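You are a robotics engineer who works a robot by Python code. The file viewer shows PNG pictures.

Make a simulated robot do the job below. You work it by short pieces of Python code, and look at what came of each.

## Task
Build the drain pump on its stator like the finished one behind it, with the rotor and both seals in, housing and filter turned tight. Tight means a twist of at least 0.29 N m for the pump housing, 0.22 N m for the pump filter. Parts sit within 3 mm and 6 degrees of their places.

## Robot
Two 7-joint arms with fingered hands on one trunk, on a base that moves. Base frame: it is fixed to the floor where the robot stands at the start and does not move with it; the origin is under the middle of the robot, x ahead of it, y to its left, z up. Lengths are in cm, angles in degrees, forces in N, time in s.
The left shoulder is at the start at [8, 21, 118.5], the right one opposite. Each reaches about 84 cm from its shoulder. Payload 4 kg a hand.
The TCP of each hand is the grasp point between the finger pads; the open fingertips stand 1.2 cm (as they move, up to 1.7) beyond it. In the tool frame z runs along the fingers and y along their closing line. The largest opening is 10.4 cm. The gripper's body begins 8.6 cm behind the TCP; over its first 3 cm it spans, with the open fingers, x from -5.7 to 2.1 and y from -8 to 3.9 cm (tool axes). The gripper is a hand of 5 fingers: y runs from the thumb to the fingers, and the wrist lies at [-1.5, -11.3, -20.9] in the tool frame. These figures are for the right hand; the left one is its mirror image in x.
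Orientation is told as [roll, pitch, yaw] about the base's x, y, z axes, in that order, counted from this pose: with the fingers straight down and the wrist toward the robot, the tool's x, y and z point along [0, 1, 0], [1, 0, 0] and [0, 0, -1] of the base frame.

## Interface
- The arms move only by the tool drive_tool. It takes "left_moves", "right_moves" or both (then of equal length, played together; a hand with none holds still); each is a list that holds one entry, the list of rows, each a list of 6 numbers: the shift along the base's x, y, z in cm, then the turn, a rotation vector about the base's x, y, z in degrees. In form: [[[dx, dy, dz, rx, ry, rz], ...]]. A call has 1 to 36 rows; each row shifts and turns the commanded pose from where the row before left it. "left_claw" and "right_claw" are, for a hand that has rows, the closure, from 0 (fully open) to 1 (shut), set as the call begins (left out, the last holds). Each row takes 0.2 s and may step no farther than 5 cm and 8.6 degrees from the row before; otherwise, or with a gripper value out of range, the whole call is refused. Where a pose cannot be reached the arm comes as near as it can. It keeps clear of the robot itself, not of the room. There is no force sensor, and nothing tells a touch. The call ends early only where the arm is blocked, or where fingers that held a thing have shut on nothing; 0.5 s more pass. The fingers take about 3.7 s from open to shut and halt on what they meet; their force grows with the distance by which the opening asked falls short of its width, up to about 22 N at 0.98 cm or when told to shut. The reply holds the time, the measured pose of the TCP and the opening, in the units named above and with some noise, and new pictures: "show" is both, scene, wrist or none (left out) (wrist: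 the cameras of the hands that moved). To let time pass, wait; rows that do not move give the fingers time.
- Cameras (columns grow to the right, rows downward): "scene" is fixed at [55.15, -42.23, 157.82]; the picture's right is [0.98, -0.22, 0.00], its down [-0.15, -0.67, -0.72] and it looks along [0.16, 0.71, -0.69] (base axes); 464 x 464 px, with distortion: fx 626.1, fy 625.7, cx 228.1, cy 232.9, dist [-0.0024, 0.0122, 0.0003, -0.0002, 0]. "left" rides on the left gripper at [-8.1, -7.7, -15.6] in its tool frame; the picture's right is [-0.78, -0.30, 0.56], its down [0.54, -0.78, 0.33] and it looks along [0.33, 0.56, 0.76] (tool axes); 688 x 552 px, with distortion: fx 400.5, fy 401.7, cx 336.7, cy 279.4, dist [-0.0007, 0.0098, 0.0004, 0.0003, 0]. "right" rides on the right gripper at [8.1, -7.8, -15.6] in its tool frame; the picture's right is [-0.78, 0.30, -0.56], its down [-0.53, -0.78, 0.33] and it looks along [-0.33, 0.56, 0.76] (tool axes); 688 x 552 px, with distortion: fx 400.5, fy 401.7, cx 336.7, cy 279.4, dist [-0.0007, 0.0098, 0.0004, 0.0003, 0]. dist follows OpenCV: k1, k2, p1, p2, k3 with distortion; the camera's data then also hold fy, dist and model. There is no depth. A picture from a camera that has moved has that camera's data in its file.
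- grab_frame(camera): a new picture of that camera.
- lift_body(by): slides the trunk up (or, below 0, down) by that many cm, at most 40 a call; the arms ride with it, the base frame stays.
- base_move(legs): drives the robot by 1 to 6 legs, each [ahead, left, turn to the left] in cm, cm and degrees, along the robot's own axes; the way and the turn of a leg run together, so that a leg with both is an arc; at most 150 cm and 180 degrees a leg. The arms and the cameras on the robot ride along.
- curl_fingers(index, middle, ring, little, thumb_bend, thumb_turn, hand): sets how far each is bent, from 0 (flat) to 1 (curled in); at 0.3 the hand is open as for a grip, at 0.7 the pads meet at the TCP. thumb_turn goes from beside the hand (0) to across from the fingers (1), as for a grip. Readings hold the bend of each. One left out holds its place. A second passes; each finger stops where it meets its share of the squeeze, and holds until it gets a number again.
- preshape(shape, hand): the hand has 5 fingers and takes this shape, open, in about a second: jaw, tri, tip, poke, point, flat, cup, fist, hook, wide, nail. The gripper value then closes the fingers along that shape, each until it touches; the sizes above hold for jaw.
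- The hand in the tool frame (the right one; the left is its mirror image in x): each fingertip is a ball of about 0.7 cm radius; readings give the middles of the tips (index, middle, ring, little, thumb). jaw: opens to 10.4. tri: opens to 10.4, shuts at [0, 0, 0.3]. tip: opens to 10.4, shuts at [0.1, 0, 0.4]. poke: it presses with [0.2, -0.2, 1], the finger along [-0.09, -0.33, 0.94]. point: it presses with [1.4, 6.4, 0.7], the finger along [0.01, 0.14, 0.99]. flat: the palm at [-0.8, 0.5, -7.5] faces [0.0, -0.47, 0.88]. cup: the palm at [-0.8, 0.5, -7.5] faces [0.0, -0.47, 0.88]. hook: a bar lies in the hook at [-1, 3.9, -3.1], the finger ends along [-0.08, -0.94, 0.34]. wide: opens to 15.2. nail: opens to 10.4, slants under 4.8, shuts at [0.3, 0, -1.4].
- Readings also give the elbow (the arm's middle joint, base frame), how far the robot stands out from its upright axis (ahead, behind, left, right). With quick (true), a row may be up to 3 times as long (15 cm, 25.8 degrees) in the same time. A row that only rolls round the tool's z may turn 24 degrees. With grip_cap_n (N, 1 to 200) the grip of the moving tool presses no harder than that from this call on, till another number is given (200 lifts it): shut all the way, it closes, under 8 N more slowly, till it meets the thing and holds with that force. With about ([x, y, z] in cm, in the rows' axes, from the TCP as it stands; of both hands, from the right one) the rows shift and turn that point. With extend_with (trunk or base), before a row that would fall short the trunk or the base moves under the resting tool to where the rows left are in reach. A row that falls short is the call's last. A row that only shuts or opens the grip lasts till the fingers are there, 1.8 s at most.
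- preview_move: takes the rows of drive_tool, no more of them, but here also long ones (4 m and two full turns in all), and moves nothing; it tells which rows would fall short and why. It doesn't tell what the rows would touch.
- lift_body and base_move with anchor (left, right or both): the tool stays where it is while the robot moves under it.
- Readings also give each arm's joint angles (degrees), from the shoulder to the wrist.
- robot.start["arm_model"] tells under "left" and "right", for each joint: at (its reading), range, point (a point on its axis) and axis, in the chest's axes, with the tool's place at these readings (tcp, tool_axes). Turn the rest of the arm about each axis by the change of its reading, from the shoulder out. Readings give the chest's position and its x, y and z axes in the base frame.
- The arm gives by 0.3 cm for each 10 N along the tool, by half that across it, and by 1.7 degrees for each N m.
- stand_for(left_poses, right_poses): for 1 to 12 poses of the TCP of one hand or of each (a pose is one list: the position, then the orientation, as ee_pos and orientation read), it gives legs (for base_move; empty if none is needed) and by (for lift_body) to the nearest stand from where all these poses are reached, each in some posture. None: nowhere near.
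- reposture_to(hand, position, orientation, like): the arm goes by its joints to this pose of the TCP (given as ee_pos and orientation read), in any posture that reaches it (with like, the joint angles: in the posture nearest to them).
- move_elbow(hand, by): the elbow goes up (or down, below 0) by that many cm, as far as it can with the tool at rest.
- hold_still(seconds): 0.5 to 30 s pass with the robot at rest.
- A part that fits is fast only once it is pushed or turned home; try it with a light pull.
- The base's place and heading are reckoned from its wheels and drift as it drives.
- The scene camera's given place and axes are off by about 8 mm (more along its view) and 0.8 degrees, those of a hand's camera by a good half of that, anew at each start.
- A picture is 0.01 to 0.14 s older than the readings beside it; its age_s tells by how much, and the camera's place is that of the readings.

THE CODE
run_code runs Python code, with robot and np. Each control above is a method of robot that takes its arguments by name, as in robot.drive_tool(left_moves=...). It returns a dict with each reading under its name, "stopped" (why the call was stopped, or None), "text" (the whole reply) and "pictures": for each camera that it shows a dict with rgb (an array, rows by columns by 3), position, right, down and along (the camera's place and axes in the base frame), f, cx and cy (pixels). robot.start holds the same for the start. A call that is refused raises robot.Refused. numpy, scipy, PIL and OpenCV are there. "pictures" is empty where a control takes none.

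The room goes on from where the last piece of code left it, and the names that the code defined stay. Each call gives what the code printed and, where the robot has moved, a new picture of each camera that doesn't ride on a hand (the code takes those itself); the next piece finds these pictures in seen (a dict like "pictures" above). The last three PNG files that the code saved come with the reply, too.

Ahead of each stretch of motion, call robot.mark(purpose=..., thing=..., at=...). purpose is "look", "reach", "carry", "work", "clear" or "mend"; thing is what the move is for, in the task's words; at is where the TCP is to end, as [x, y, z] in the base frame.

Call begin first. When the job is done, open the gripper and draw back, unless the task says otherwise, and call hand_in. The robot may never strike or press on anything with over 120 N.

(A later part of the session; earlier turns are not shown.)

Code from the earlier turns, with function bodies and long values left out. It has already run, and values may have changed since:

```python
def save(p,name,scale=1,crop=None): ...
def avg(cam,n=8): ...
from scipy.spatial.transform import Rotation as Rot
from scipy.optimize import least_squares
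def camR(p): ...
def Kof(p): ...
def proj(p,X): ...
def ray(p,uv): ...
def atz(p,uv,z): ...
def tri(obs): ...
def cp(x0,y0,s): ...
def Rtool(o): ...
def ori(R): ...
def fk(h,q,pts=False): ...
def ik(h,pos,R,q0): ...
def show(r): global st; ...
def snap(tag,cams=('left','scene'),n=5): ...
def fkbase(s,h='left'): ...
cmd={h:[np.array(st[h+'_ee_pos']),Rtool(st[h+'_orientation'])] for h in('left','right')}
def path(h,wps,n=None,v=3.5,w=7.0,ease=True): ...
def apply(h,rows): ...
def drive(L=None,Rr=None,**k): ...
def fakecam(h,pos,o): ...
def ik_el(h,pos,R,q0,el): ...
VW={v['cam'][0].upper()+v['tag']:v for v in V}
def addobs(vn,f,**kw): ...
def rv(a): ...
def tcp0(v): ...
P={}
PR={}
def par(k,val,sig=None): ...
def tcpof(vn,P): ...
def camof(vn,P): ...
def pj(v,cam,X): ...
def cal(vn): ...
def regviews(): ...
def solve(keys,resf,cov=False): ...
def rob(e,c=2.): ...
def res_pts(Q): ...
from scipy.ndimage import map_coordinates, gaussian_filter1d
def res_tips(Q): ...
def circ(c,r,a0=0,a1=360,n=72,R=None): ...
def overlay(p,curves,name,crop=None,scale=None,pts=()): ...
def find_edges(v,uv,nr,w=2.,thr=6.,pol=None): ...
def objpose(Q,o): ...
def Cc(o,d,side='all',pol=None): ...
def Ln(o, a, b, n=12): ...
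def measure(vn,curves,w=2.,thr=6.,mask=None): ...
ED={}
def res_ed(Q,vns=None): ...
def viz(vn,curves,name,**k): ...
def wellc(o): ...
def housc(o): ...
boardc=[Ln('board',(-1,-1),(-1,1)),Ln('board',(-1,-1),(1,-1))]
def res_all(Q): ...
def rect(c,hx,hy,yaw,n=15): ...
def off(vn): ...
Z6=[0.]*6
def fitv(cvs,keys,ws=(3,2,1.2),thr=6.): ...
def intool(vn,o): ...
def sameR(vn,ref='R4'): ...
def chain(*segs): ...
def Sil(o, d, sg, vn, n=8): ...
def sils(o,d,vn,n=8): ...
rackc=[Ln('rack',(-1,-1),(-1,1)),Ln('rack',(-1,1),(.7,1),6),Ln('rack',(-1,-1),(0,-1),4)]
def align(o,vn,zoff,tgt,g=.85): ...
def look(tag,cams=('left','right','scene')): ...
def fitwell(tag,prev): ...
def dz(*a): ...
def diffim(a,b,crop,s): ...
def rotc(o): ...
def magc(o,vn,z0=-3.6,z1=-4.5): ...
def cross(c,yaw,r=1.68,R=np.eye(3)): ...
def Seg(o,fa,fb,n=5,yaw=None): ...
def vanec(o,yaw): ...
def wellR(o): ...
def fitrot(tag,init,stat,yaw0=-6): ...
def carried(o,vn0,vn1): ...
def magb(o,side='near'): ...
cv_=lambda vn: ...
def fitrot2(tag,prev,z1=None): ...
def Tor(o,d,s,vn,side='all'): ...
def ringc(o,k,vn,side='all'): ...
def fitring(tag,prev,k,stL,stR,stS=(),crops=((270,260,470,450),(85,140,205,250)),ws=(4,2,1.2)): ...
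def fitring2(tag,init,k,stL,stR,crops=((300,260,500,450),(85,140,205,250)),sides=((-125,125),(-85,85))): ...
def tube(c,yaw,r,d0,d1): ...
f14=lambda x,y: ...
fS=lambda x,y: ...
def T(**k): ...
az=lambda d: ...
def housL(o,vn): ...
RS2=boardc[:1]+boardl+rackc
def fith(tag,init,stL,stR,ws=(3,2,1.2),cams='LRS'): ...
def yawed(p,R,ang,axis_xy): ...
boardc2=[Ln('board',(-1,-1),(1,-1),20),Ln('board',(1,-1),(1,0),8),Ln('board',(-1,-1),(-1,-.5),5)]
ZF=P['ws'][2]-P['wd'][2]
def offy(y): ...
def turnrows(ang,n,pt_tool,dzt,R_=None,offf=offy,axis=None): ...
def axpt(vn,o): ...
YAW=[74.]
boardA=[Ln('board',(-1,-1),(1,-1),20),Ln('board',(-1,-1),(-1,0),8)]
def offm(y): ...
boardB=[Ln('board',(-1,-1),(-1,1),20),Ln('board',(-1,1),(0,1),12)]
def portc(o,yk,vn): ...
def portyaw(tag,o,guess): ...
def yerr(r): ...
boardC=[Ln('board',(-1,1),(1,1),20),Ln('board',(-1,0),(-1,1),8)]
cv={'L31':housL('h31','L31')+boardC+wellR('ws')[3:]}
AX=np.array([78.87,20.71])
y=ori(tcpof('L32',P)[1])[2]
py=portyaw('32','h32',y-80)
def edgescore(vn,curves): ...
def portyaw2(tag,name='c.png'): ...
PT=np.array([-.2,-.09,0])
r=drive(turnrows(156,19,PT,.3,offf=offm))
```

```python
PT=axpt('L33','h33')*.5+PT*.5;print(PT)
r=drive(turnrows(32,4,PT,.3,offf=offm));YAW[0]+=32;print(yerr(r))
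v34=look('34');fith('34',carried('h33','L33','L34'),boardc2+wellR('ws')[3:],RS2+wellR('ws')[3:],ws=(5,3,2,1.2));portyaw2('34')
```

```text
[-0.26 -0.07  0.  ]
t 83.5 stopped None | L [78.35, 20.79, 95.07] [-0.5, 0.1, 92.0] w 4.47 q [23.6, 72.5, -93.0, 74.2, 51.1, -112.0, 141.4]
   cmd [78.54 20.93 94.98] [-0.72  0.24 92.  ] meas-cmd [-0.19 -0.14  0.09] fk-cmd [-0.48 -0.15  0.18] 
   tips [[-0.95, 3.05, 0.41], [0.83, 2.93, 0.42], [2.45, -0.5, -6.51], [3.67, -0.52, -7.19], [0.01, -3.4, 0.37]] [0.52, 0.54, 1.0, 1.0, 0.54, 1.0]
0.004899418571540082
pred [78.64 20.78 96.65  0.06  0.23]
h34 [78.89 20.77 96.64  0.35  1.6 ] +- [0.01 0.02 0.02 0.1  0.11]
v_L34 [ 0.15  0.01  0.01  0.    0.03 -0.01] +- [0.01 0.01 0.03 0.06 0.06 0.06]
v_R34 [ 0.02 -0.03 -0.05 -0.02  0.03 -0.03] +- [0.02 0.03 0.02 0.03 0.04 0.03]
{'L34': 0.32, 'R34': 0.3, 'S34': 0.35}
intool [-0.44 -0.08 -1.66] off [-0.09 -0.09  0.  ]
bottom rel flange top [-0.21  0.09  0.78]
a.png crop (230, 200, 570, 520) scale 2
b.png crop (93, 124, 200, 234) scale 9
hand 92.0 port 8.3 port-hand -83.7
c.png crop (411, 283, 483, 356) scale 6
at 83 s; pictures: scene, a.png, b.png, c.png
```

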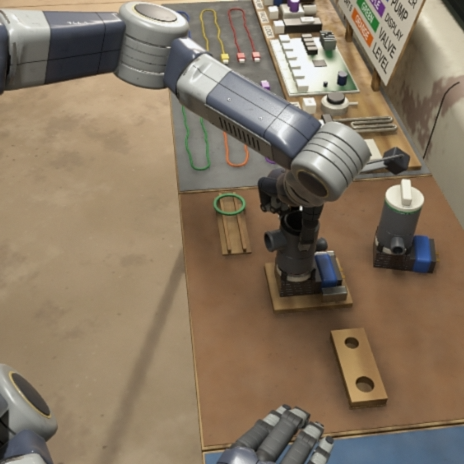

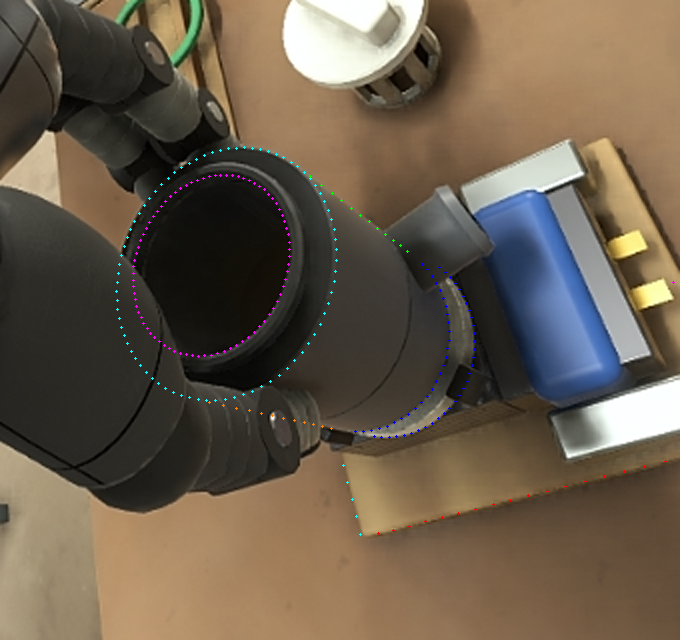

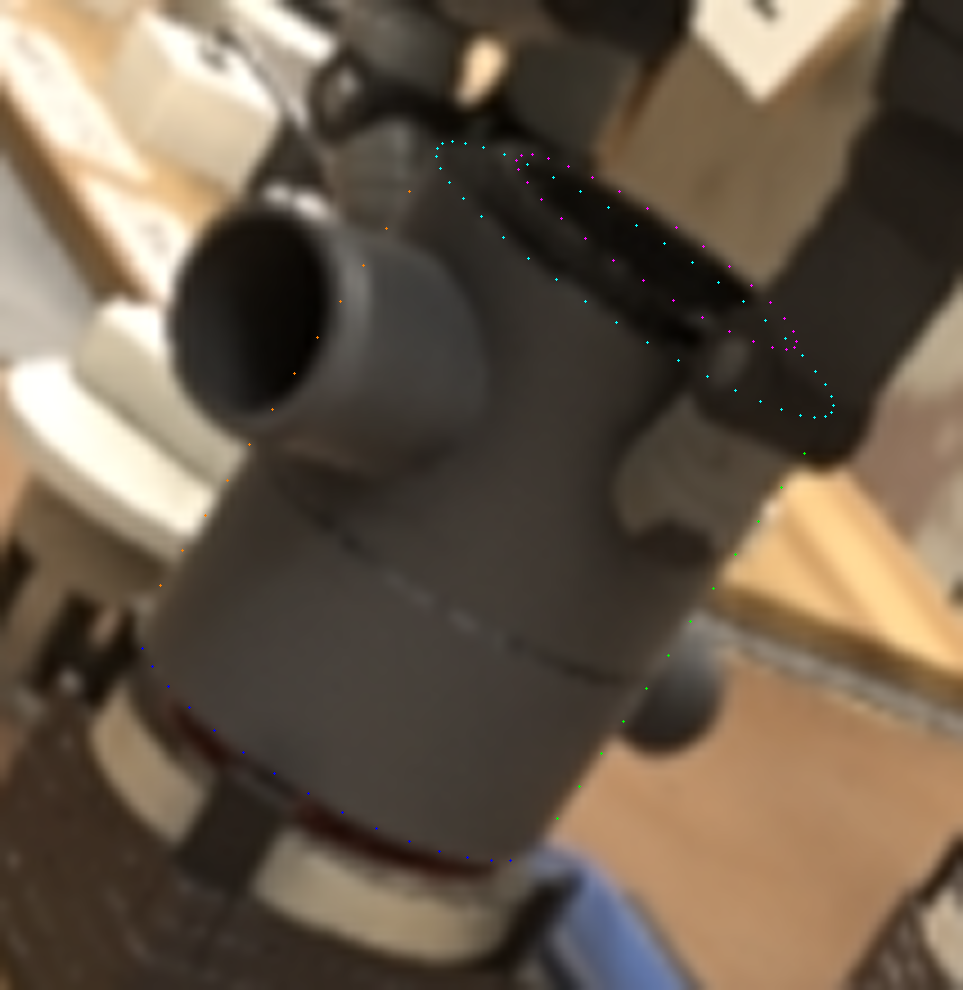

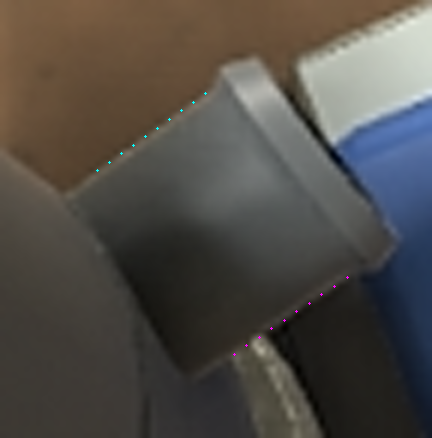

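```python
PT=axpt('L34','h34');print(PT)
Rl=rv(-np.r_[P['h34'][3:5],0]*.9)@cmd['left'][1]
rows=turnrows(92,12,PT,0,Rl,offf=offm)
for i,d in enumerate((.4,.3,.2)):rows[i][2]+=d
rows[-1][2]-=.2;rows[-2][2]-=.2
r=drive(rows);YAW[0]+=92;print(yerr(r))
v35=look('35');fith('35',carried('h34','L34','L35'),[Ln('board',(-1,1),(1,1),20),Ln('board',(1,-1),(1,1),12)]+wellR('ws')[3:],RS2+wellR('ws')[3:],ws=(5,3,2,1.2));portyaw2('35')
```

```text
[-0.38 -0.07  0.  ]
t 86.3 stopped None | L [78.57, 20.46, 95.85] [-1.7, 0.3, 146.2] w 4.46 q [3.4, 97.0, -146.5, 46.0, 133.3, -95.2, 172.7]
   cmd [78.71 20.29 95.48] [  -2.15    0.6  -176.02] meas-cmd [-0.14  0.17  0.37] fk-cmd [-0.56 -0.06  0.65] 
   tips [[-0.95, 3.05, 0.41], [0.83, 2.93, 0.42], [2.45, -0.5, -6.51], [3.67, -0.52, -7.19], [0.11, -3.38, 0.28]] [0.52, 0.53, 1.0, 1.0, 0.55, 1.0]
-37.784633822390106
pred [78.75 20.69 97.52 -0.16  0.38]
h35 [78.89 20.74 97.48 -0.45  0.33] +- [0.01 0.02 0.02 0.11 0.1 ]
v_L35 [ 0.18  0.08 -0.05 -0.1  -0.02 -0.03] +- [0.01 0.01 0.03 0.06 0.06 0.07]
v_R35 [ 0.02 -0.03 -0.04  0.    0.03 -0.02] +- [0.02 0.03 0.02 0.03 0.04 0.03]
{'L35': 0.32, 'R35': 0.29, 'S35': 0.31}
intool [-0.4  -0.07 -1.67] off [-0.07  0.19  0.32]
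bottom rel flange top [-0.03 -0.06  1.62]
a.png crop (230, 200, 570, 520) scale 2
b.png crop (98, 119, 204, 229) scale 9
hand 146.2 port 61.2 port-hand -85.0
c.png crop (412, 285, 482, 358) scale 6
at 86 s; pictures: scene, a.png, b.png, c.png
```

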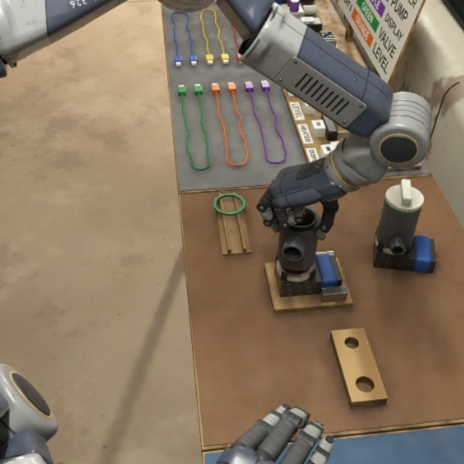

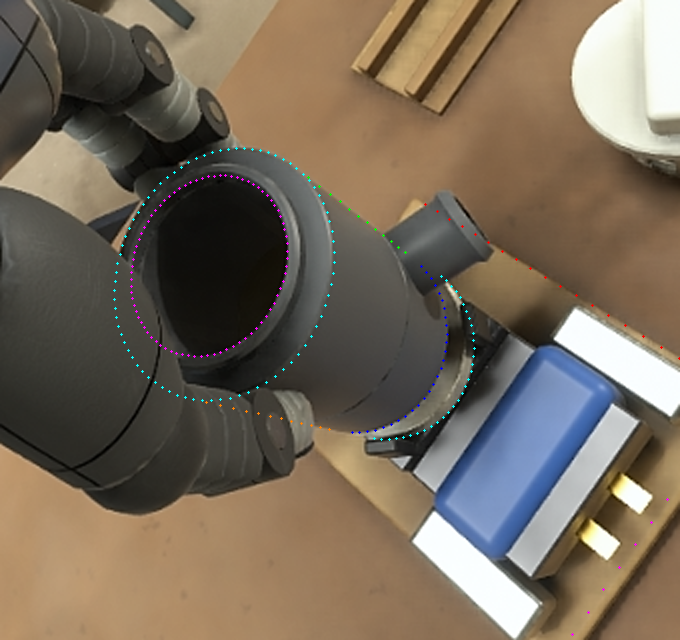

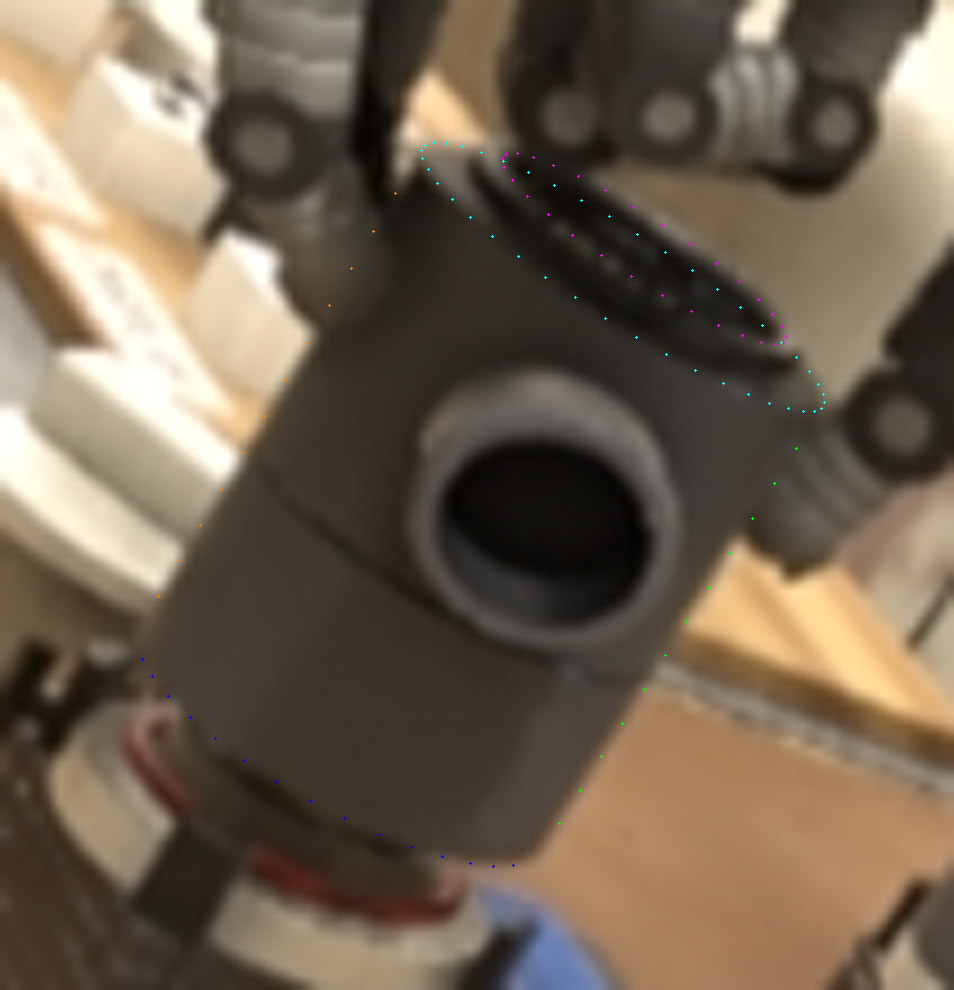

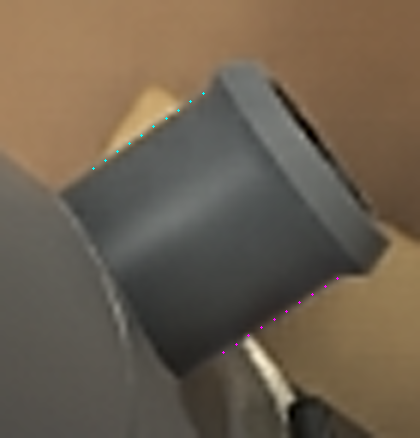

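```python
print(r['text'])
ch=np.array(r['chest position']);q=np.array(r['left_joint angles']);p_,R_=fk('left',q)
el=fk('left',q,True)[2][3]
for dy in(0,20,39.5):
    qq=q.copy()
    for de in(0,-4,-8,-12,-16,-22):
        qq,e=ik_el('left',p_,rv([0,0,dy])@R_,qq,el+[0,6,de]);print(dy,de,qq.round(),round(e,2),fk('left',qq,True)[2][3]+ch)
print(robot.preview_move(left_moves=[[Z6]])['text'])
print(robot.preview_move(left_moves=[[[0,0,0,0,0,5]]*8])['text'])
```

```text
time_s: 86.3
left_ee_pos: [78.57, 20.46, 95.85]
left_orientation: [-1.7, 0.3, 146.2]
left_gripper_width: 4.46
left_shape: tri
left_bend: [0.52, 0.53, 1.0, 1.0, 0.55, 1.0]
left_fingertips: [[-0.95, 3.05, 0.41], [0.83, 2.93, 0.42], [2.45, -0.5, -6.51], [3.67, -0.52, -7.19], [0.11, -3.38, 0.28]]
left_joint angles: [3.4, 97.0, -146.5, 46.0, 133.3, -95.2, 172.7]
left_elbow: [64.23, 23.8, 133.92]
left hand out of reach, approached as far as the arm can: row 8 (row 8: joint 3, 7 at its end (1 is at the shoulder); short by 0.1 cm and 7.0 degrees)
right_ee_pos: [62.72, -17.19, 102.07]
right_orientation: [0.0, -40.1, 44.9]
right_gripper_width: 10.38
right_shape: jaw
right_bend: [0.3, 0.3, 0.3, 0.3, 0.3, 0.97]
right_fingertips: [[0.64, 5.73, 0.24], [-1.11, 5.94, 0.41], [-2.83, 5.95, -0.04], [-4.32, 5.68, -1.89], [-0.01, -5.83, 0.23]]
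right_joint angles: [-69.3, 26.7, 130.3, 121.9, 61.3, -115.8, -81.5]
right_elbow: [38.07, -6.97, 102.05]
left joints allow a turn about the tool's z of: [100.0, 0.0]
trunk travel left (down, up): [-65.9, 18.1]
robot x, y, heading: [26.54, -0.17, -0.2]
stands out: [66.0, 27.0, 31.0, 39.6]
chest position: [26.79, -0.02, 128.42]
chest axes: [[1.0, -0.0015, -0.0027], [0.0015, 1.0, -0.0005], [0.0027, 0.0005, 1.0]]
0 0 [   4.   94. -144.   41.  131.  -99.  169.] 1.37 [ 64.13  23.82 132.46]
0 -4 [   4.   94. -144.   41.  131.  -99.  169.] 1.37 [ 64.13  23.82 132.45]
0 -8 [   4.   94. -144.   41.  131.  -99.  169.] 1.37 [ 64.13  23.82 132.45]
0 -12 [   4.   94. -144.   41.  131.  -99.  169.] 1.37 [ 64.13  23.82 132.45]
0 -16 [   4.   94. -144.   41.  131.  -99.  169.] 1.37 [ 64.13  23.81 132.45]
0 -22 [   3.   94. -144.   41.  131.  -99.  169.] 1.37 [ 64.13  23.81 132.44]
20 0 [  -0.   82. -144.   11.  137. -112.  169.] 4.32 [ 64.42  21.79 125.96]
20 -4 [  -0.   82. -144.   11.  137. -112.  169.] 4.32 [ 64.42  21.78 125.96]
20 -8 [  -0.   82. -144.   11.  137. -112.  169.] 4.32 [ 64.42  21.78 125.96]
20 -12 [  -0.   82. -144.   11.  137. -112.  169.] 4.32 [ 64.42  21.78 125.95]
20 -16 [  -0.   82. -144.   11.  137. -112.  169.] 4.32 [ 64.42  21.78 125.95]
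20 -22 [  -0.   82. -144.   11.  137. -112.  169.] 4.32 [ 64.42  21.78 125.95]
39.5 0 [   5.   79. -144.    5.  145. -112.  169.] 9.66 [ 64.01  24.63 124.33]
39.5 -4 [   5.   79. -144.    5.  145. -112.  169.] 9.66 [ 64.01  24.63 124.33]
39.5 -8 [   5.   79. -144.    5.  145. -112.  169.] 9.66 [ 64.01  24.63 124.33]
39.5 -12 [   5.   79. -144.    5.  145. -112.  169.] 9.66 [ 64.01  24.63 124.33]
39.5 -16 [   5.   79. -144.    5.  145. -112.  169.] 9.66 [ 64.01  24.63 124.33]
39.5 -22 [   5.   79. -144.    5.  145. -112.  169.] 9.66 [ 64.01  24.63 124.33]
every row is in reach
left fingertips at the last pose, as now bent (base frame): [[76.4, 22.9, 95.5], [75.5, 21.3, 95.4], [77.3, 18.0, 102.3], [76.6, 16.9, 102.9], [81.2, 18.5, 95.6]]
left hand would fall short: row 1, 2, 3, 4, 5, 6, 7, 8 (row 1: joint 3, 7 at its end (1 is at the shoulder); short by 0.1 cm and 4.0 degrees; another posture of the arm reaches the last pose; with extend_with the robot looks for a place from which the rows are in reach)
left fingertips at the last pose, as now bent (base frame): [[75.2, 21.0, 95.5], [75.6, 19.3, 95.4], [79.2, 17.8, 102.3], [79.3, 16.6, 102.9], [81.8, 20.7, 95.6]]
at 86 s; pictures: scene
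```

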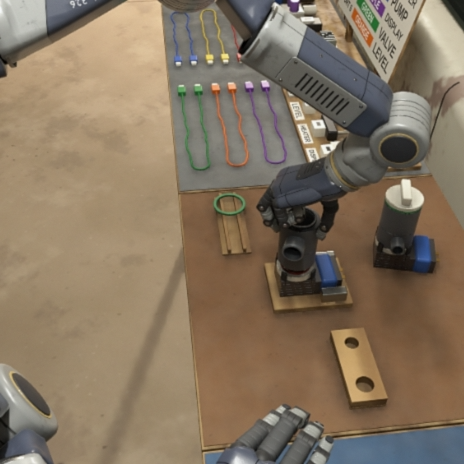

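```python
def ik_q3(pos,R,q0,q3):
    def f(x):
        q=np.r_[x[:2],q3,x[2:]];p,Rr=fk('left',q);return np.r_[p-pos,np.degrees(Rot.from_matrix(Rr@R.T).as_rotvec())*.5]
    s=least_squares(f,np.r_[q0[:2],q0[3:]]);return np.r_[s.x[:2],q3,s.x[2:]],np.linalg.norm(s.fun)
for dzc in(0,6):
  for dy in(0,20,39.5):
    qq=q.copy()
    for q3 in(-146,-125,-105,-90,-75,-60):
        qq,e=ik_q3(p_-[0,0,dzc],rv([0,0,dy])@R_,qq,q3);print(dzc,dy,qq.round(),round(e,2),fk('left',qq,True)[2][3]+ch)
```

```text
0 0 [   4.   97. -146.   46.  133.  -95.  173.] 0.0 [ 63.92  23.78 133.79]
0 0 [  10.   91. -125.   46.  113. -103.  178.] 0.0 [ 63.74  27.52 130.12]
0 0 [  13.   83. -105.   46.   93. -111.  180.] 0.0 [ 63.07  29.6  125.46]
0 0 [  14.   77.  -90.   46.   78. -117.  179.] 0.0 [ 62.31  29.94 121.67]
0 0 [  13.   71.  -75.   46.   62. -123.  177.] 0.0 [ 61.41  29.21 118.08]
0 0 [  11.   65.  -60.   46.   45. -128.  172.] 0.0 [ 60.48  27.6  114.99]
0 20 [   5.   94. -146.   38.  142. -100.  184.] 0.0 [ 64.07  24.59 132.24]
0 20 [  10.   89. -125.   38.  122. -105.  189.] 0.0 [ 63.73  27.75 129.12]
0 20 [  13.   83. -105.   38.  103. -111.  192.] 0.0 [ 63.09  29.48 125.22]
0 20 [  14.   78.  -90.   38.   88. -116.  193.] 0.0 [ 62.46  29.76 122.06]
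0 20 [  13.   72.  -75.   38.   73. -121.  192.] 0.0 [ 61.77  29.17 119.03]
0 20 [  11.   68.  -60.   38.   57. -126.  189.] 0.0 [ 61.09  27.83 116.36]
0 39.5 [   8.   92. -146.   34.  151. -100.  197.] 0.0 [ 63.92  26.09 131.48]
0 39.5 [  13.   88. -125.   34.  131. -104.  203.] 0.0 [ 63.42  28.95 128.63]
0 39.5 [  15.   82. -105.   34.  112. -109.  206.] 0.0 [ 62.74  30.49 125.09]
0 39.5 [  16.   78.  -90.   34.   97. -114.  207.] 0.0 [ 62.17  30.73 122.22]
0 39.5 [  15.   73.  -75.   34.   83. -118.  207.] 0.0 [ 61.58  30.17 119.44]
0 39.5 [  13.   69.  -60.   34.   67. -123.  206.] 0.0 [ 61.05  28.93 116.98]
6 0 [   2.   88. -146.   39.  130.  -92.  172.] 0.0 [ 64.46  22.97 129.  ]
6 0 [   7.   82. -125.   39.  109.  -99.  176.] 0.0 [ 63.91  26.28 125.73]
6 0 [  10.   76. -105.   39.   89. -106.  177.] 0.0 [ 62.87  28.04 121.73]
6 0 [  11.   71.  -90.   39.   73. -111.  176.] 0.0 [ 61.86  28.29 118.57]
6 0 [  10.   65.  -75.   39.   58. -116.  174.] 0.0 [ 60.77  27.65 115.6 ]
6 0 [   8.   61.  -60.   39.   42. -120.  170.] 0.0 [ 59.7   26.28 113.06]
6 20 [   3.   84. -146.   30.  140.  -97.  183.] 0.0 [ 64.39  23.55 127.32]
6 20 [   7.   81. -125.   30.  119. -101.  186.] 0.0 [ 63.83  26.16 124.74]
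6 20 [   9.   76. -105.   30.   99. -107.  188.] 0.0 [ 62.96  27.55 121.6 ]
6 20 [  10.   72.  -90.   30.   84. -111.  188.] 0.0 [ 62.19  27.76 119.1 ]
6 20 [   9.   68.  -75.   30.   69. -114.  187.] 0.0 [ 61.38  27.29 116.71]
6 20 [   8.   64.  -60.   30.   53. -118.  185.] 0.0 [ 60.6   26.21 114.61]
6 39.5 [   6.   83. -146.   25.  149.  -98.  195.] 0.0 [ 64.19  24.91 126.45]
6 39.5 [   9.   79. -125.   25.  128. -101.  199.] 0.0 [ 63.55  27.16 124.2 ]
6 39.5 [  11.   75. -105.   25.  108. -105.  201.] 0.0 [ 62.74  28.33 121.48]
6 39.5 [  12.   72.  -90.   25.   93. -109.  201.] 0.0 [ 62.06  28.5  119.31]
6 39.5 [  11.   69.  -75.   25.   78. -112.  201.] 0.0 [ 61.39  28.07 117.21]
6 39.5 [  10.   66.  -60.   25.   64. -115.  200.] 0.0 [ 60.78  27.11 115.35]
at 86 s; pictures: none, as the robot has not moved
```

```python
p_,R_=tcpof('L35',P);cmd['left']=[p_-offm(146)-[0,0,-.05],R_];VW['L35']['st']['cmd']=[cmd['left'][0].copy(),R_.copy()];YAW[0]=146.2
p1,R1=align('h35','L35',-8.33,np.r_[AX,ZF+1.1],g=.8)
r=drive(chain(([(p1,R1)],dict(n=1,ease=False)),([(p1-[0,0,.75],None)],dict(n=3,ease=False))))
boardD=[Ln('board',(-1,1),(1,1),20),Ln('board',(1,-1),(1,1),12)]
v36=look('36');fith('36',carried('h35','L35','L36'),boardD+wellR('ws')[3:],RS2+wellR('ws')[3:],ws=(5,3,2,1.2));portyaw2('36')
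```

```text
t 88.0 stopped None | L [78.5, 20.39, 94.76] [-2.0, 0.5, 145.8] w 4.48 q [3.2, 95.3, -146.5, 45.2, 132.2, -94.2, 172.7]
   cmd [78.51 20.53 94.58] [ -2.07   0.37 146.16] meas-cmd [-0.01 -0.14  0.18] fk-cmd [-0.25 -0.16  0.31] 
   tips [[-0.95, 3.05, 0.41], [0.83, 2.93, 0.42], [2.45, -0.5, -6.51], [3.67, -0.52, -7.19], [0.05, -3.41, 0.29]] [0.52, 0.54, 1.0, 1.0, 0.55, 1.0]
pred [78.7  20.63 96.36 -0.28  0.01]
h36 [78.92 20.74 96.31 -0.22  0.04] +- [0.01 0.02 0.02 0.11 0.1 ]
v_L36 [ 0.2   0.08 -0.05 -0.07 -0.03 -0.03] +- [0.01 0.01 0.03 0.06 0.07 0.07]
v_R36 [ 0.02 -0.03 -0.04  0.    0.04 -0.04] +- [0.02 0.03 0.02 0.03 0.04 0.03]
{'L36': 0.31, 'R36': 0.31, 'S36': 0.33}
intool [-0.43 -0.07 -1.68] off [ 0.15 -0.07  0.04]
bottom rel flange top [ 0.05 -0.03  0.45]
a.png crop (230, 200, 570, 520) scale 2
b.png crop (94, 127, 199, 236) scale 9
hand 145.8 port 61.4 port-hand -84.4
c.png crop (411, 283, 483, 357) scale 6
at 88 s; pictures: scene, a.png, b.png, c.png
```

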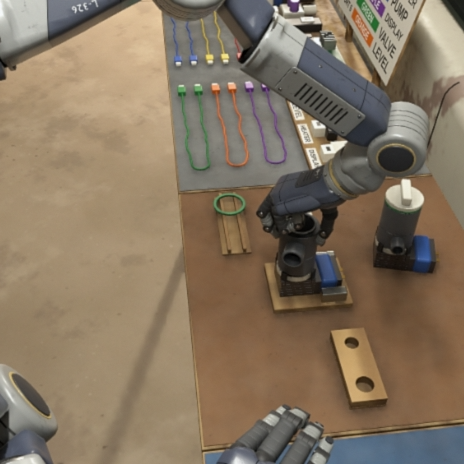

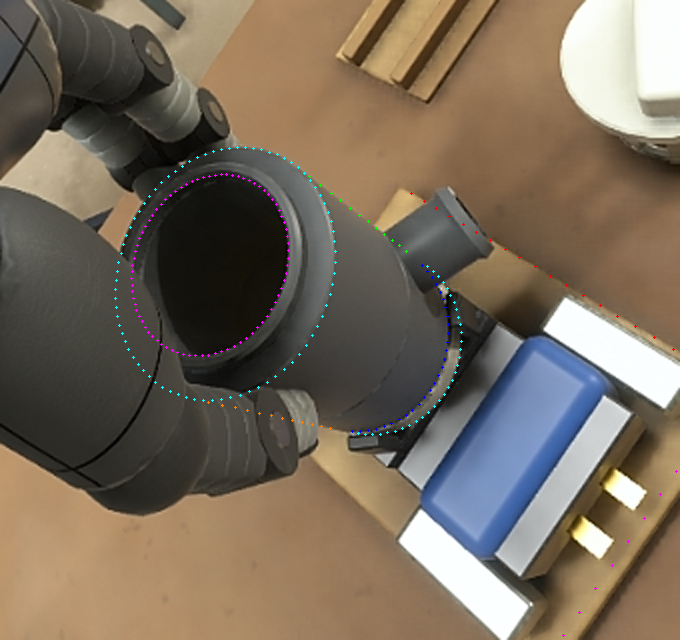

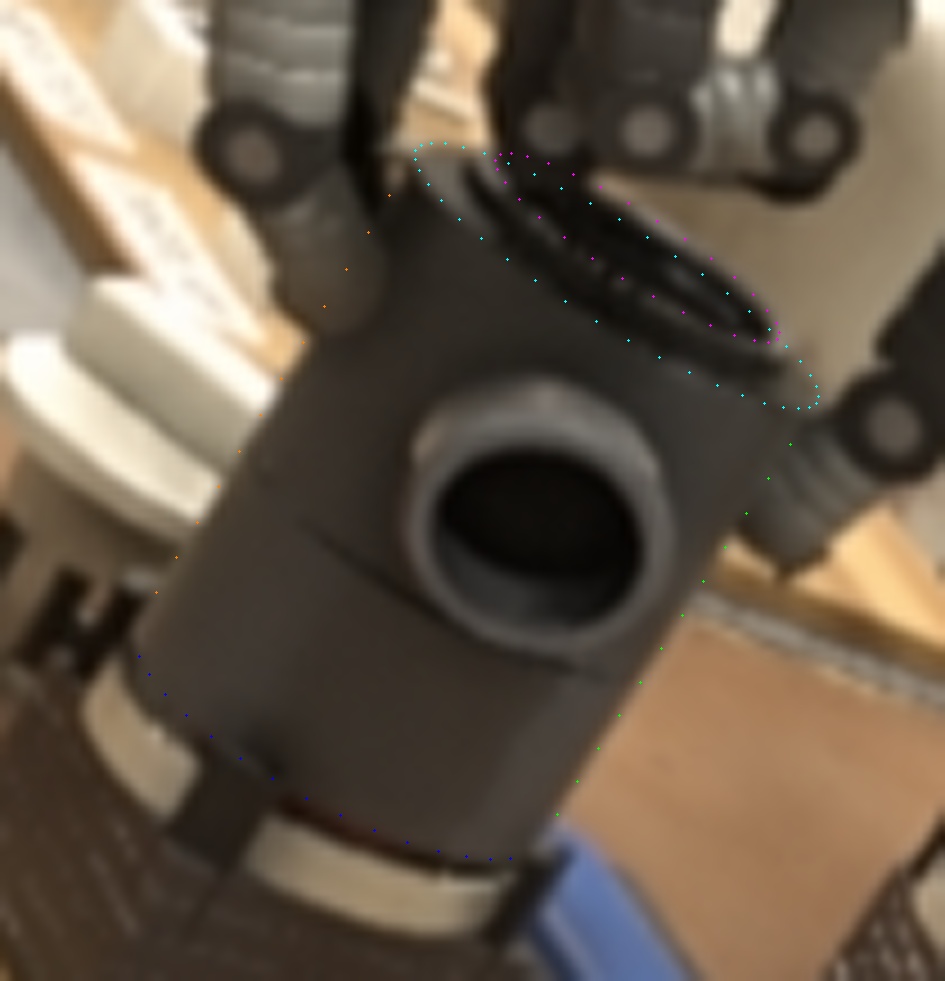

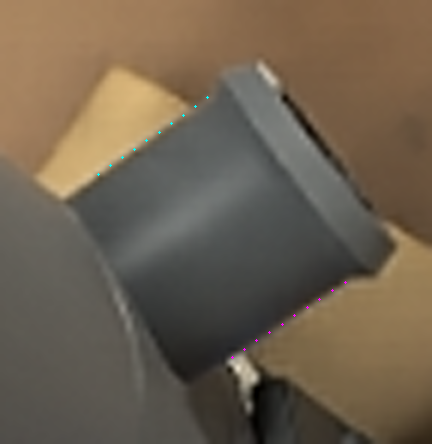

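```python
robot.mark(purpose='mend',thing='pump housing: grip anew for more wrist travel',at=[78.9,20.85,94.6])
c0=cmd['left'][0].copy()
def overaxis(y,z,pt=(-.15,-.05,0)): return np.r_[AX,z]-Rtool([0,0,y])@np.array(pt)-offm(y)
rows=[Z6]+chain(([(overaxis(131,97.7),[0,0,131])],dict(n=3,ease=False)),([(overaxis(65,97.7),[0,0,65]),(overaxis(-2,97.7),[0,0,-2])],dict(n=16,ease=False)))
r=drive(rows,left_claw=.2);YAW[0]=-2.
v37=look('37');fith('37',np.r_[AX,96.3,0,0],boardc+rackc+wellR('ws')[3:],RS2+wellR('ws')[3:],ws=(5,3,2,1.2))
def bigportc(o,yk,vn):
    out=[]
    for s in(1,-1):
        def fn(Q,t,s=s):
            c,R=objpose(Q,o);d=-R@rv([0,0,Q[yk][0]])[:,0];X=c+R[:,2]*Q['bd'][1]+d*(3.2+1.15*t[:,None]);N=np.cross(d,camof(vn,P)[0]-X);N/=np.linalg.norm(N,axis=1)[:,None];return X+s*Q['bd'][0]*N
        out.append(dict(fn=fn,ts=lambda vn:np.linspace(0,1,10),pol=None,name='port'))
    return out
# size and height of the big port, from pictures in which the small port's angle is known
par('bd',[1.4,-2.7]);sv={}
for vn,o,yk,y in(('R26','h26','pa',-6.2),('R28','h28','pb',-38.5),('R31','h31','pc',-202),('R33','h33','pe',-25.2)):
    par(yk,[y]);sv[vn]=(ED[vn],bigportc(o,yk,vn))
for w in(2.5,1.2):
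    for vn in sv:ED[vn]=measure(vn,sv[vn][1],w,4)
    solve(['bd'],lambda Q:res_ed(Q,list(sv)))
for vn in sv:ED[vn]=sv[vn][0]
print(P['bd'])
def portyaw3(tag,name='c.png'):
    vn='L'+tag;o='h'+tag;y=ori(tcpof(vn,P)[1])[2];y+=360*round((YAW[0]-y)/360);sc=[];gs=np.arange(48,95,1.)
    for g in gs: par('py',[y+g]);sc.append(edgescore(vn,bigportc(o,'py',vn)))
    par('py',[y+gs[np.argmax(sc)]]);sv=ED[vn]
    for w in(2,1.2):ED[vn]=measure(vn,bigportc(o,'py',vn),w,3);solve(['py'],lambda Q:res_ed(Q,[vn]))
    ED[vn]=sv;py=P['py'][0];print('hand',round(y,1),'port',round(py,1),'port-hand',round(py-y,1));viz(vn,bigportc(o,'py',vn),name,scale=6);return py
portyaw3('37')
```

```text
t 93.3 stopped None | L [78.77, 20.87, 97.64] [-0.4, -0.1, -2.1] w 8.38 q [47.2, 101.4, -122.2, 102.9, 49.6, -39.2, 80.9]
   cmd [79.05 20.95 97.7 ] [-0.  0. -2.] meas-cmd [-0.28 -0.08 -0.06] fk-cmd [-0.46  0.    0.1 ] 
   tips [[-0.94, 4.82, 0.37], [0.86, 4.94, 0.46], [2.46, -0.71, -5.45], [3.58, -0.91, -6.3], [-0.03, -4.89, 0.25]] [0.38, 0.38, 0.95, 0.96, 0.38, 0.98]
pred [78.87 20.71 96.3   0.    0.  ]
h37 [78.87 20.67 96.31 -0.19  0.2 ] +- [0.01 0.02 0.02 0.14 0.11]
v_L37 [ 0.08  0.02 -0.06  0.02  0.02 -0.05] +- [0.01 0.02 0.02 0.06 0.06 0.05]
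v_R37 [ 0.   -0.02 -0.03  0.01  0.05  0.01] +- [0.02 0.03 0.02 0.03 0.04 0.03]
{'L37': 0.29, 'R37': 0.3, 'S37': 0.3}
intool [-0.2   0.03  1.25] off [-0.21 -0.08 -0.14]
bottom rel flange top [-0.02 -0.09  0.45]
a.png crop (230, 200, 570, 520) scale 2
b.png crop (94, 127, 199, 237) scale 9
[ 1.45 -2.86]
hand -2.1 port 63.0 port-hand 65.1
c.png crop (425, 307, 484, 397) scale 6
at 93 s; pictures: scene, a.png, b.png, c.png
```

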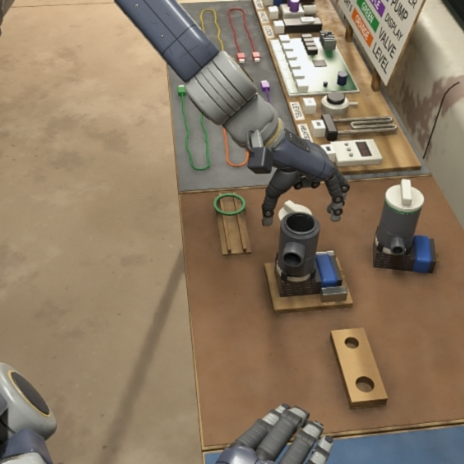

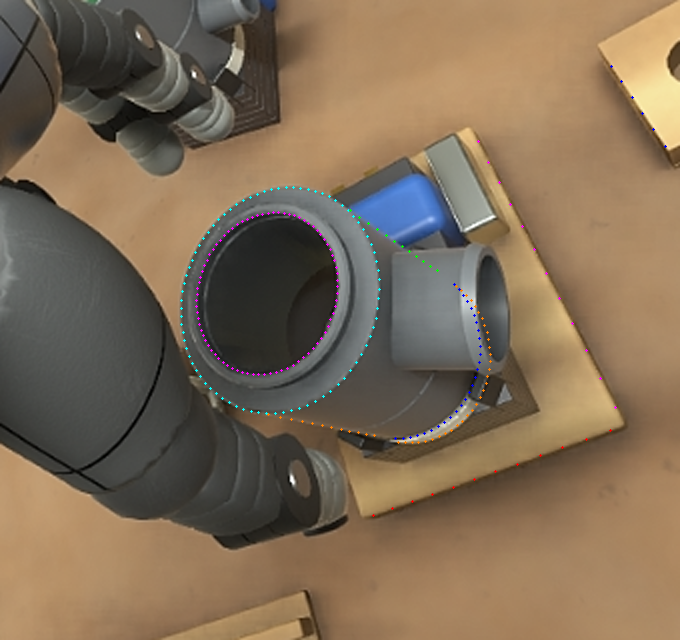

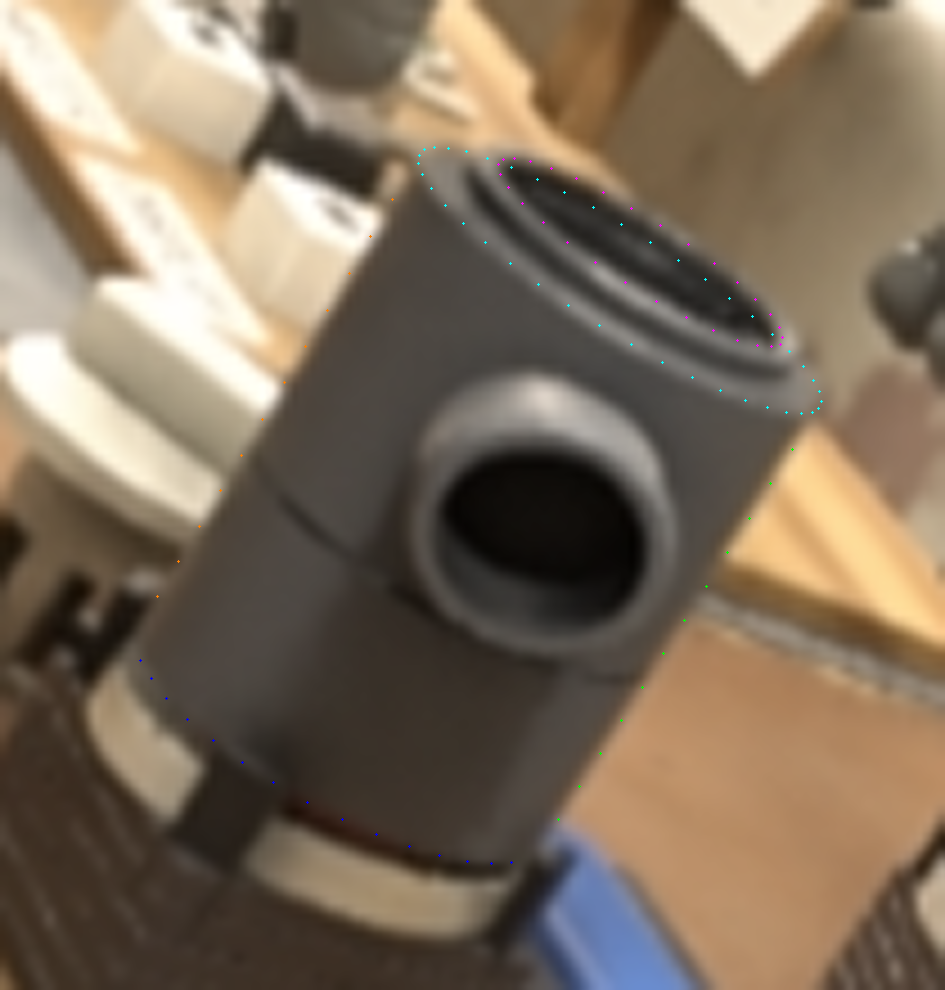

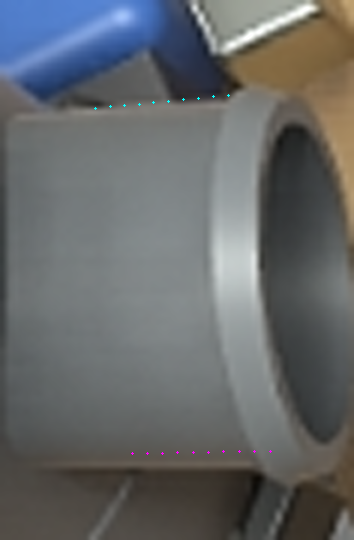

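```python
P['bd'][0]=1.5;portyaw3('37')
rows=dz(-.8,-1.2,-.9);rows[0][:2]=[.05,-.02]
r=drive(rows)
r=drive([Z6],left_claw=1,grip_cap_n=20)
v38=look('38');fith('38',P['h37'],boardc+rackc+wellR('ws')[3:],RS2+wellR('ws')[3:],ws=(3,2,1.2));portyaw3('38')
PT=axpt('L38','h38');print(PT)
r=drive(turnrows(32,4,PT,.33));YAW[0]+=32;print(yerr(r))
v39=look('39');fith('39',carried('h38','L38','L39'),boardA+rackc+wellR('ws')[3:],RS2+wellR('ws')[3:],ws=(5,3,2,1.2));portyaw3('39')
```

```text
hand -2.1 port 61.9 port-hand 64.0
c.png crop (425, 307, 484, 399) scale 6
t 94.8 stopped None | L [79.08, 20.8, 94.86] [-0.5, 0.0, -1.9] w 8.38 q [46.7, 95.7, -123.5, 100.5, 43.8, -39.7, 82.6]
   cmd [79.1  20.93 94.8 ] [-0.  0. -2.] meas-cmd [-0.02 -0.13  0.06] fk-cmd [-0.41 -0.13  0.11] 
   tips [[-0.94, 4.82, 0.37], [0.86, 4.94, 0.46], [2.46, -0.71, -5.45], [3.58, -0.91, -6.3], [-0.03, -4.89, 0.25]] [0.38, 0.38, 0.95, 0.96, 0.38, 0.98]
t 97.3 stopped None | L [78.96, 20.82, 94.84] [-0.5, 0.0, -1.9] w 4.56 q [46.6, 95.8, -123.5, 100.4, 43.9, -39.7, 82.5]
   cmd [79.1  20.93 94.8 ] [-0.  0. -2.] meas-cmd [-0.14 -0.11  0.04] fk-cmd [-0.32 -0.1   0.14] 
   tips [[-0.91, 2.98, 0.47], [0.85, 2.9, 0.44], [2.51, -0.73, -6.04], [3.61, -0.75, -6.72], [-0.09, -3.52, 0.28]] [0.53, 0.54, 0.99, 1.0, 0.53, 1.0]
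pred [78.87 20.67 96.31 -0.19  0.2 ]
h38 [78.87 20.68 96.31  0.28 -0.08] +- [0.01 0.02 0.02 0.13 0.1 ]
v_L38 [ 0.04  0.01 -0.01  0.    0.   -0.05] +- [0.01 0.01 0.02 0.06 0.06 0.05]
v_R38 [ 0.01 -0.02 -0.03  0.01  0.04  0.01] +- [0.02 0.03 0.02 0.03 0.04 0.03]
{'L38': 0.27, 'R38': 0.3, 'S38': 0.34}
intool [-0.15 -0.14 -1.57] off [-0.09 -0.11 -0.07]
bottom rel flange top [ 0.01 -0.01  0.45]
a.png crop (230, 200, 570, 520) scale 2
b.png crop (94, 127, 199, 237) scale 9
hand -2.0 port 61.8 port-hand 63.8
c.png crop (404, 296, 464, 395) scale 6
[-0.13 -0.14  0.  ]
t 98.6 stopped None | L [79.03, 20.87, 95.17] [-0.3, 0.3, 29.7] w 4.38 q [38.5, 91.4, -117.5, 98.9, 46.8, -68.5, 108.1]
   cmd [78.99 21.   95.13] [ 0.  0. 30.] meas-cmd [ 0.04 -0.13  0.04] fk-cmd [-0.25 -0.18  0.14] 
   tips [[-0.78, 2.99, 0.34], [0.96, 2.66, 0.38], [2.53, -0.49, -6.58], [3.71, -0.61, -7.0], [-0.38, -3.46, 0.32]] [0.53, 0.55, 1.0, 1.0, 0.55, 0.98]
-0.2999999999999545
pred [78.92 20.71 96.68  0.27  0.47]
h39 [79.12 20.3  96.65  2.13  1.22] +- [0.02 0.02 0.02 0.11 0.12]
v_L39 [ 0.06 -0.03 -0.03  0.02 -0.03 -0.02] +- [0.01 0.01 0.02 0.06 0.06 0.05]
v_R39 [ 0.02 -0.02 -0.03 -0.    0.04 -0.02] +- [0.02 0.03 0.02 0.03 0.04 0.03]
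{'L39': 0.28, 'R39': 0.31, 'S39': 0.3}
intool [-0.54 -0.2  -1.57] off [ 0.04 -0.14 -0.05]
bottom rel flange top [ 0.08 -0.12  0.8 ]
a.png crop (230, 200, 570, 520) scale 2
b.png crop (96, 126, 203, 236) scale 9
hand 29.8 port 97.2 port-hand 67.5
c.png crop (409, 288, 474, 388) scale 6
at 99 s; pictures: scene, a.png, b.png, c.png
```

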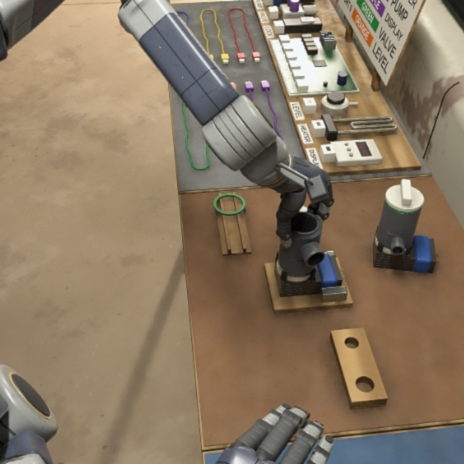

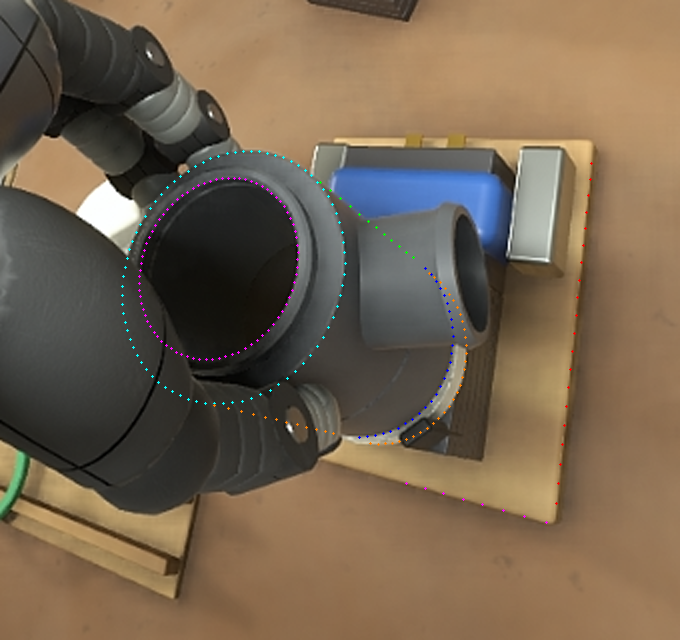

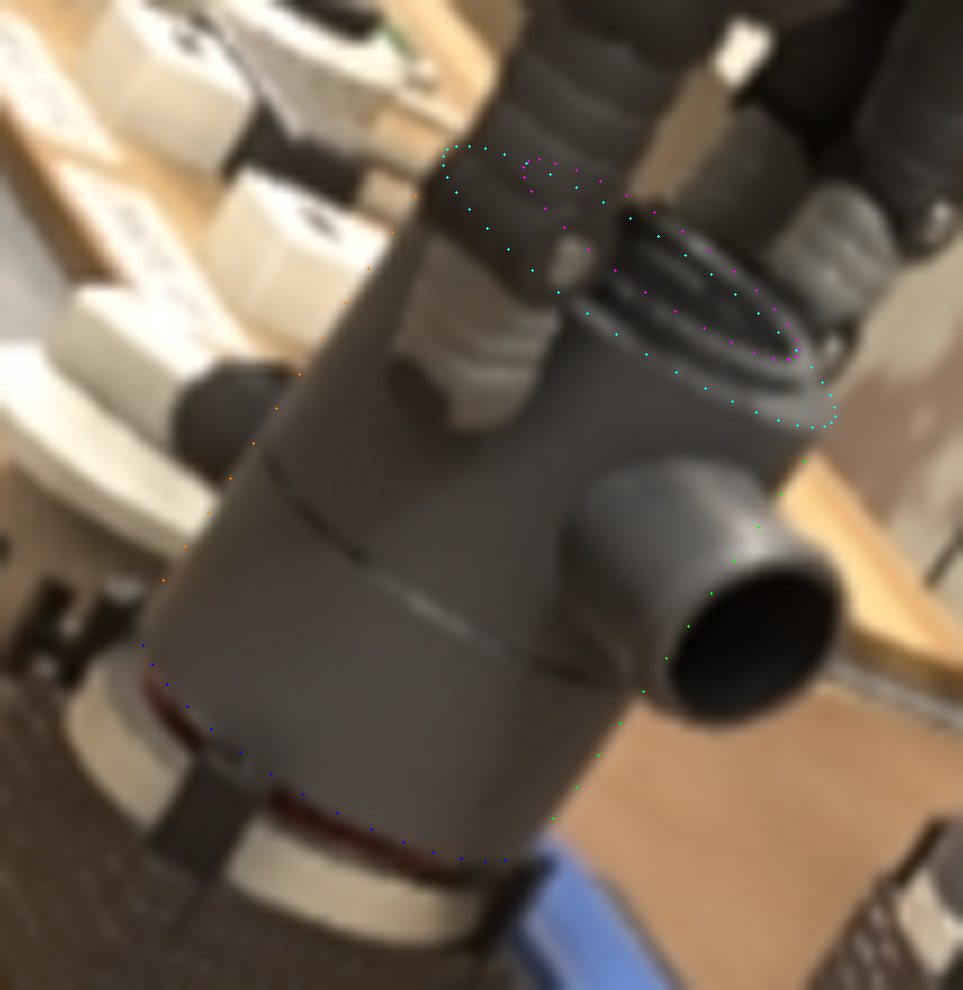

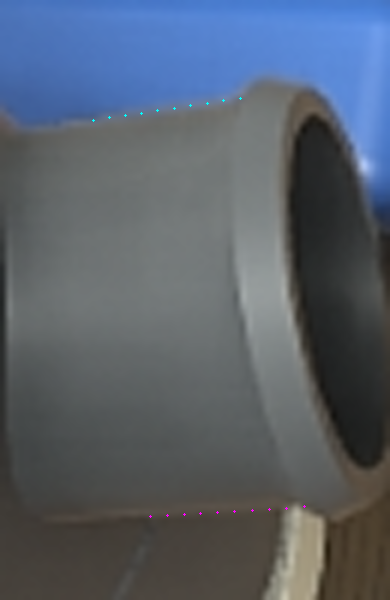

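```python
p1,R1=align('h39','L39',-8.33,np.r_[AX,ZF+1.5],g=.95)
p1,R1=yawed(p1,R1,3.3,AX-off('L39')[:2])
r=drive(chain(([(p1,R1)],dict(n=3,ease=False))),left_claw=1,grip_cap_n=15);YAW[0]+=3.3
v40=look('40');fith('40',carried('h39','L39','L40'),boardA+rackc+wellR('ws')[3:],RS2+wellR('ws')[3:],ws=(5,3,2,1.2));py=portyaw3('40')
```

```text
t 99.7 stopped None | L [78.87, 21.15, 95.82] [-2.6, -0.1, 33.1] w 4.56 q [40.1, 91.4, -116.4, 100.7, 46.1, -69.8, 111.5]
   cmd [78.75 21.33 95.82] [-2.34  0.01 33.3 ] meas-cmd [ 0.12 -0.18 -0.  ] fk-cmd [-0.32 -0.24  0.14] 
   tips [[-0.84, 3.03, 0.34], [0.87, 2.81, 0.4], [2.56, -0.46, -6.59], [3.71, -0.61, -7.0], [-0.01, -3.58, 0.29]] [0.52, 0.54, 1.0, 1.0, 0.52, 1.0]
pred [78.81 20.69 97.33  0.29 -0.2 ]
h40 [78.74 20.89 97.3  -0.68 -0.38] +- [0.02 0.02 0.02 0.11 0.11]
v_L40 [ 0.02 -0.01  0.05 -0.01 -0.01 -0.07] +- [0.01 0.01 0.02 0.06 0.06 0.06]
v_R40 [ 0.01 -0.02 -0.03  0.01  0.04 -0.  ] +- [0.03 0.03 0.02 0.03 0.04 0.03]
{'L40': 0.28, 'R40': 0.31, 'S40': 0.31}
intool [-0.32 -0.16 -1.5 ] off [-0.01 -0.14 -0.03]
bottom rel flange top [-0.07  0.06  1.44]
a.png crop (230, 200, 570, 520) scale 2
b.png crop (96, 119, 202, 230) scale 9
hand 33.0 port 95.5 port-hand 62.4
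c.png crop (408, 298, 467, 397) scale 6
at 100 s; pictures: scene, a.png, b.png, c.png
```

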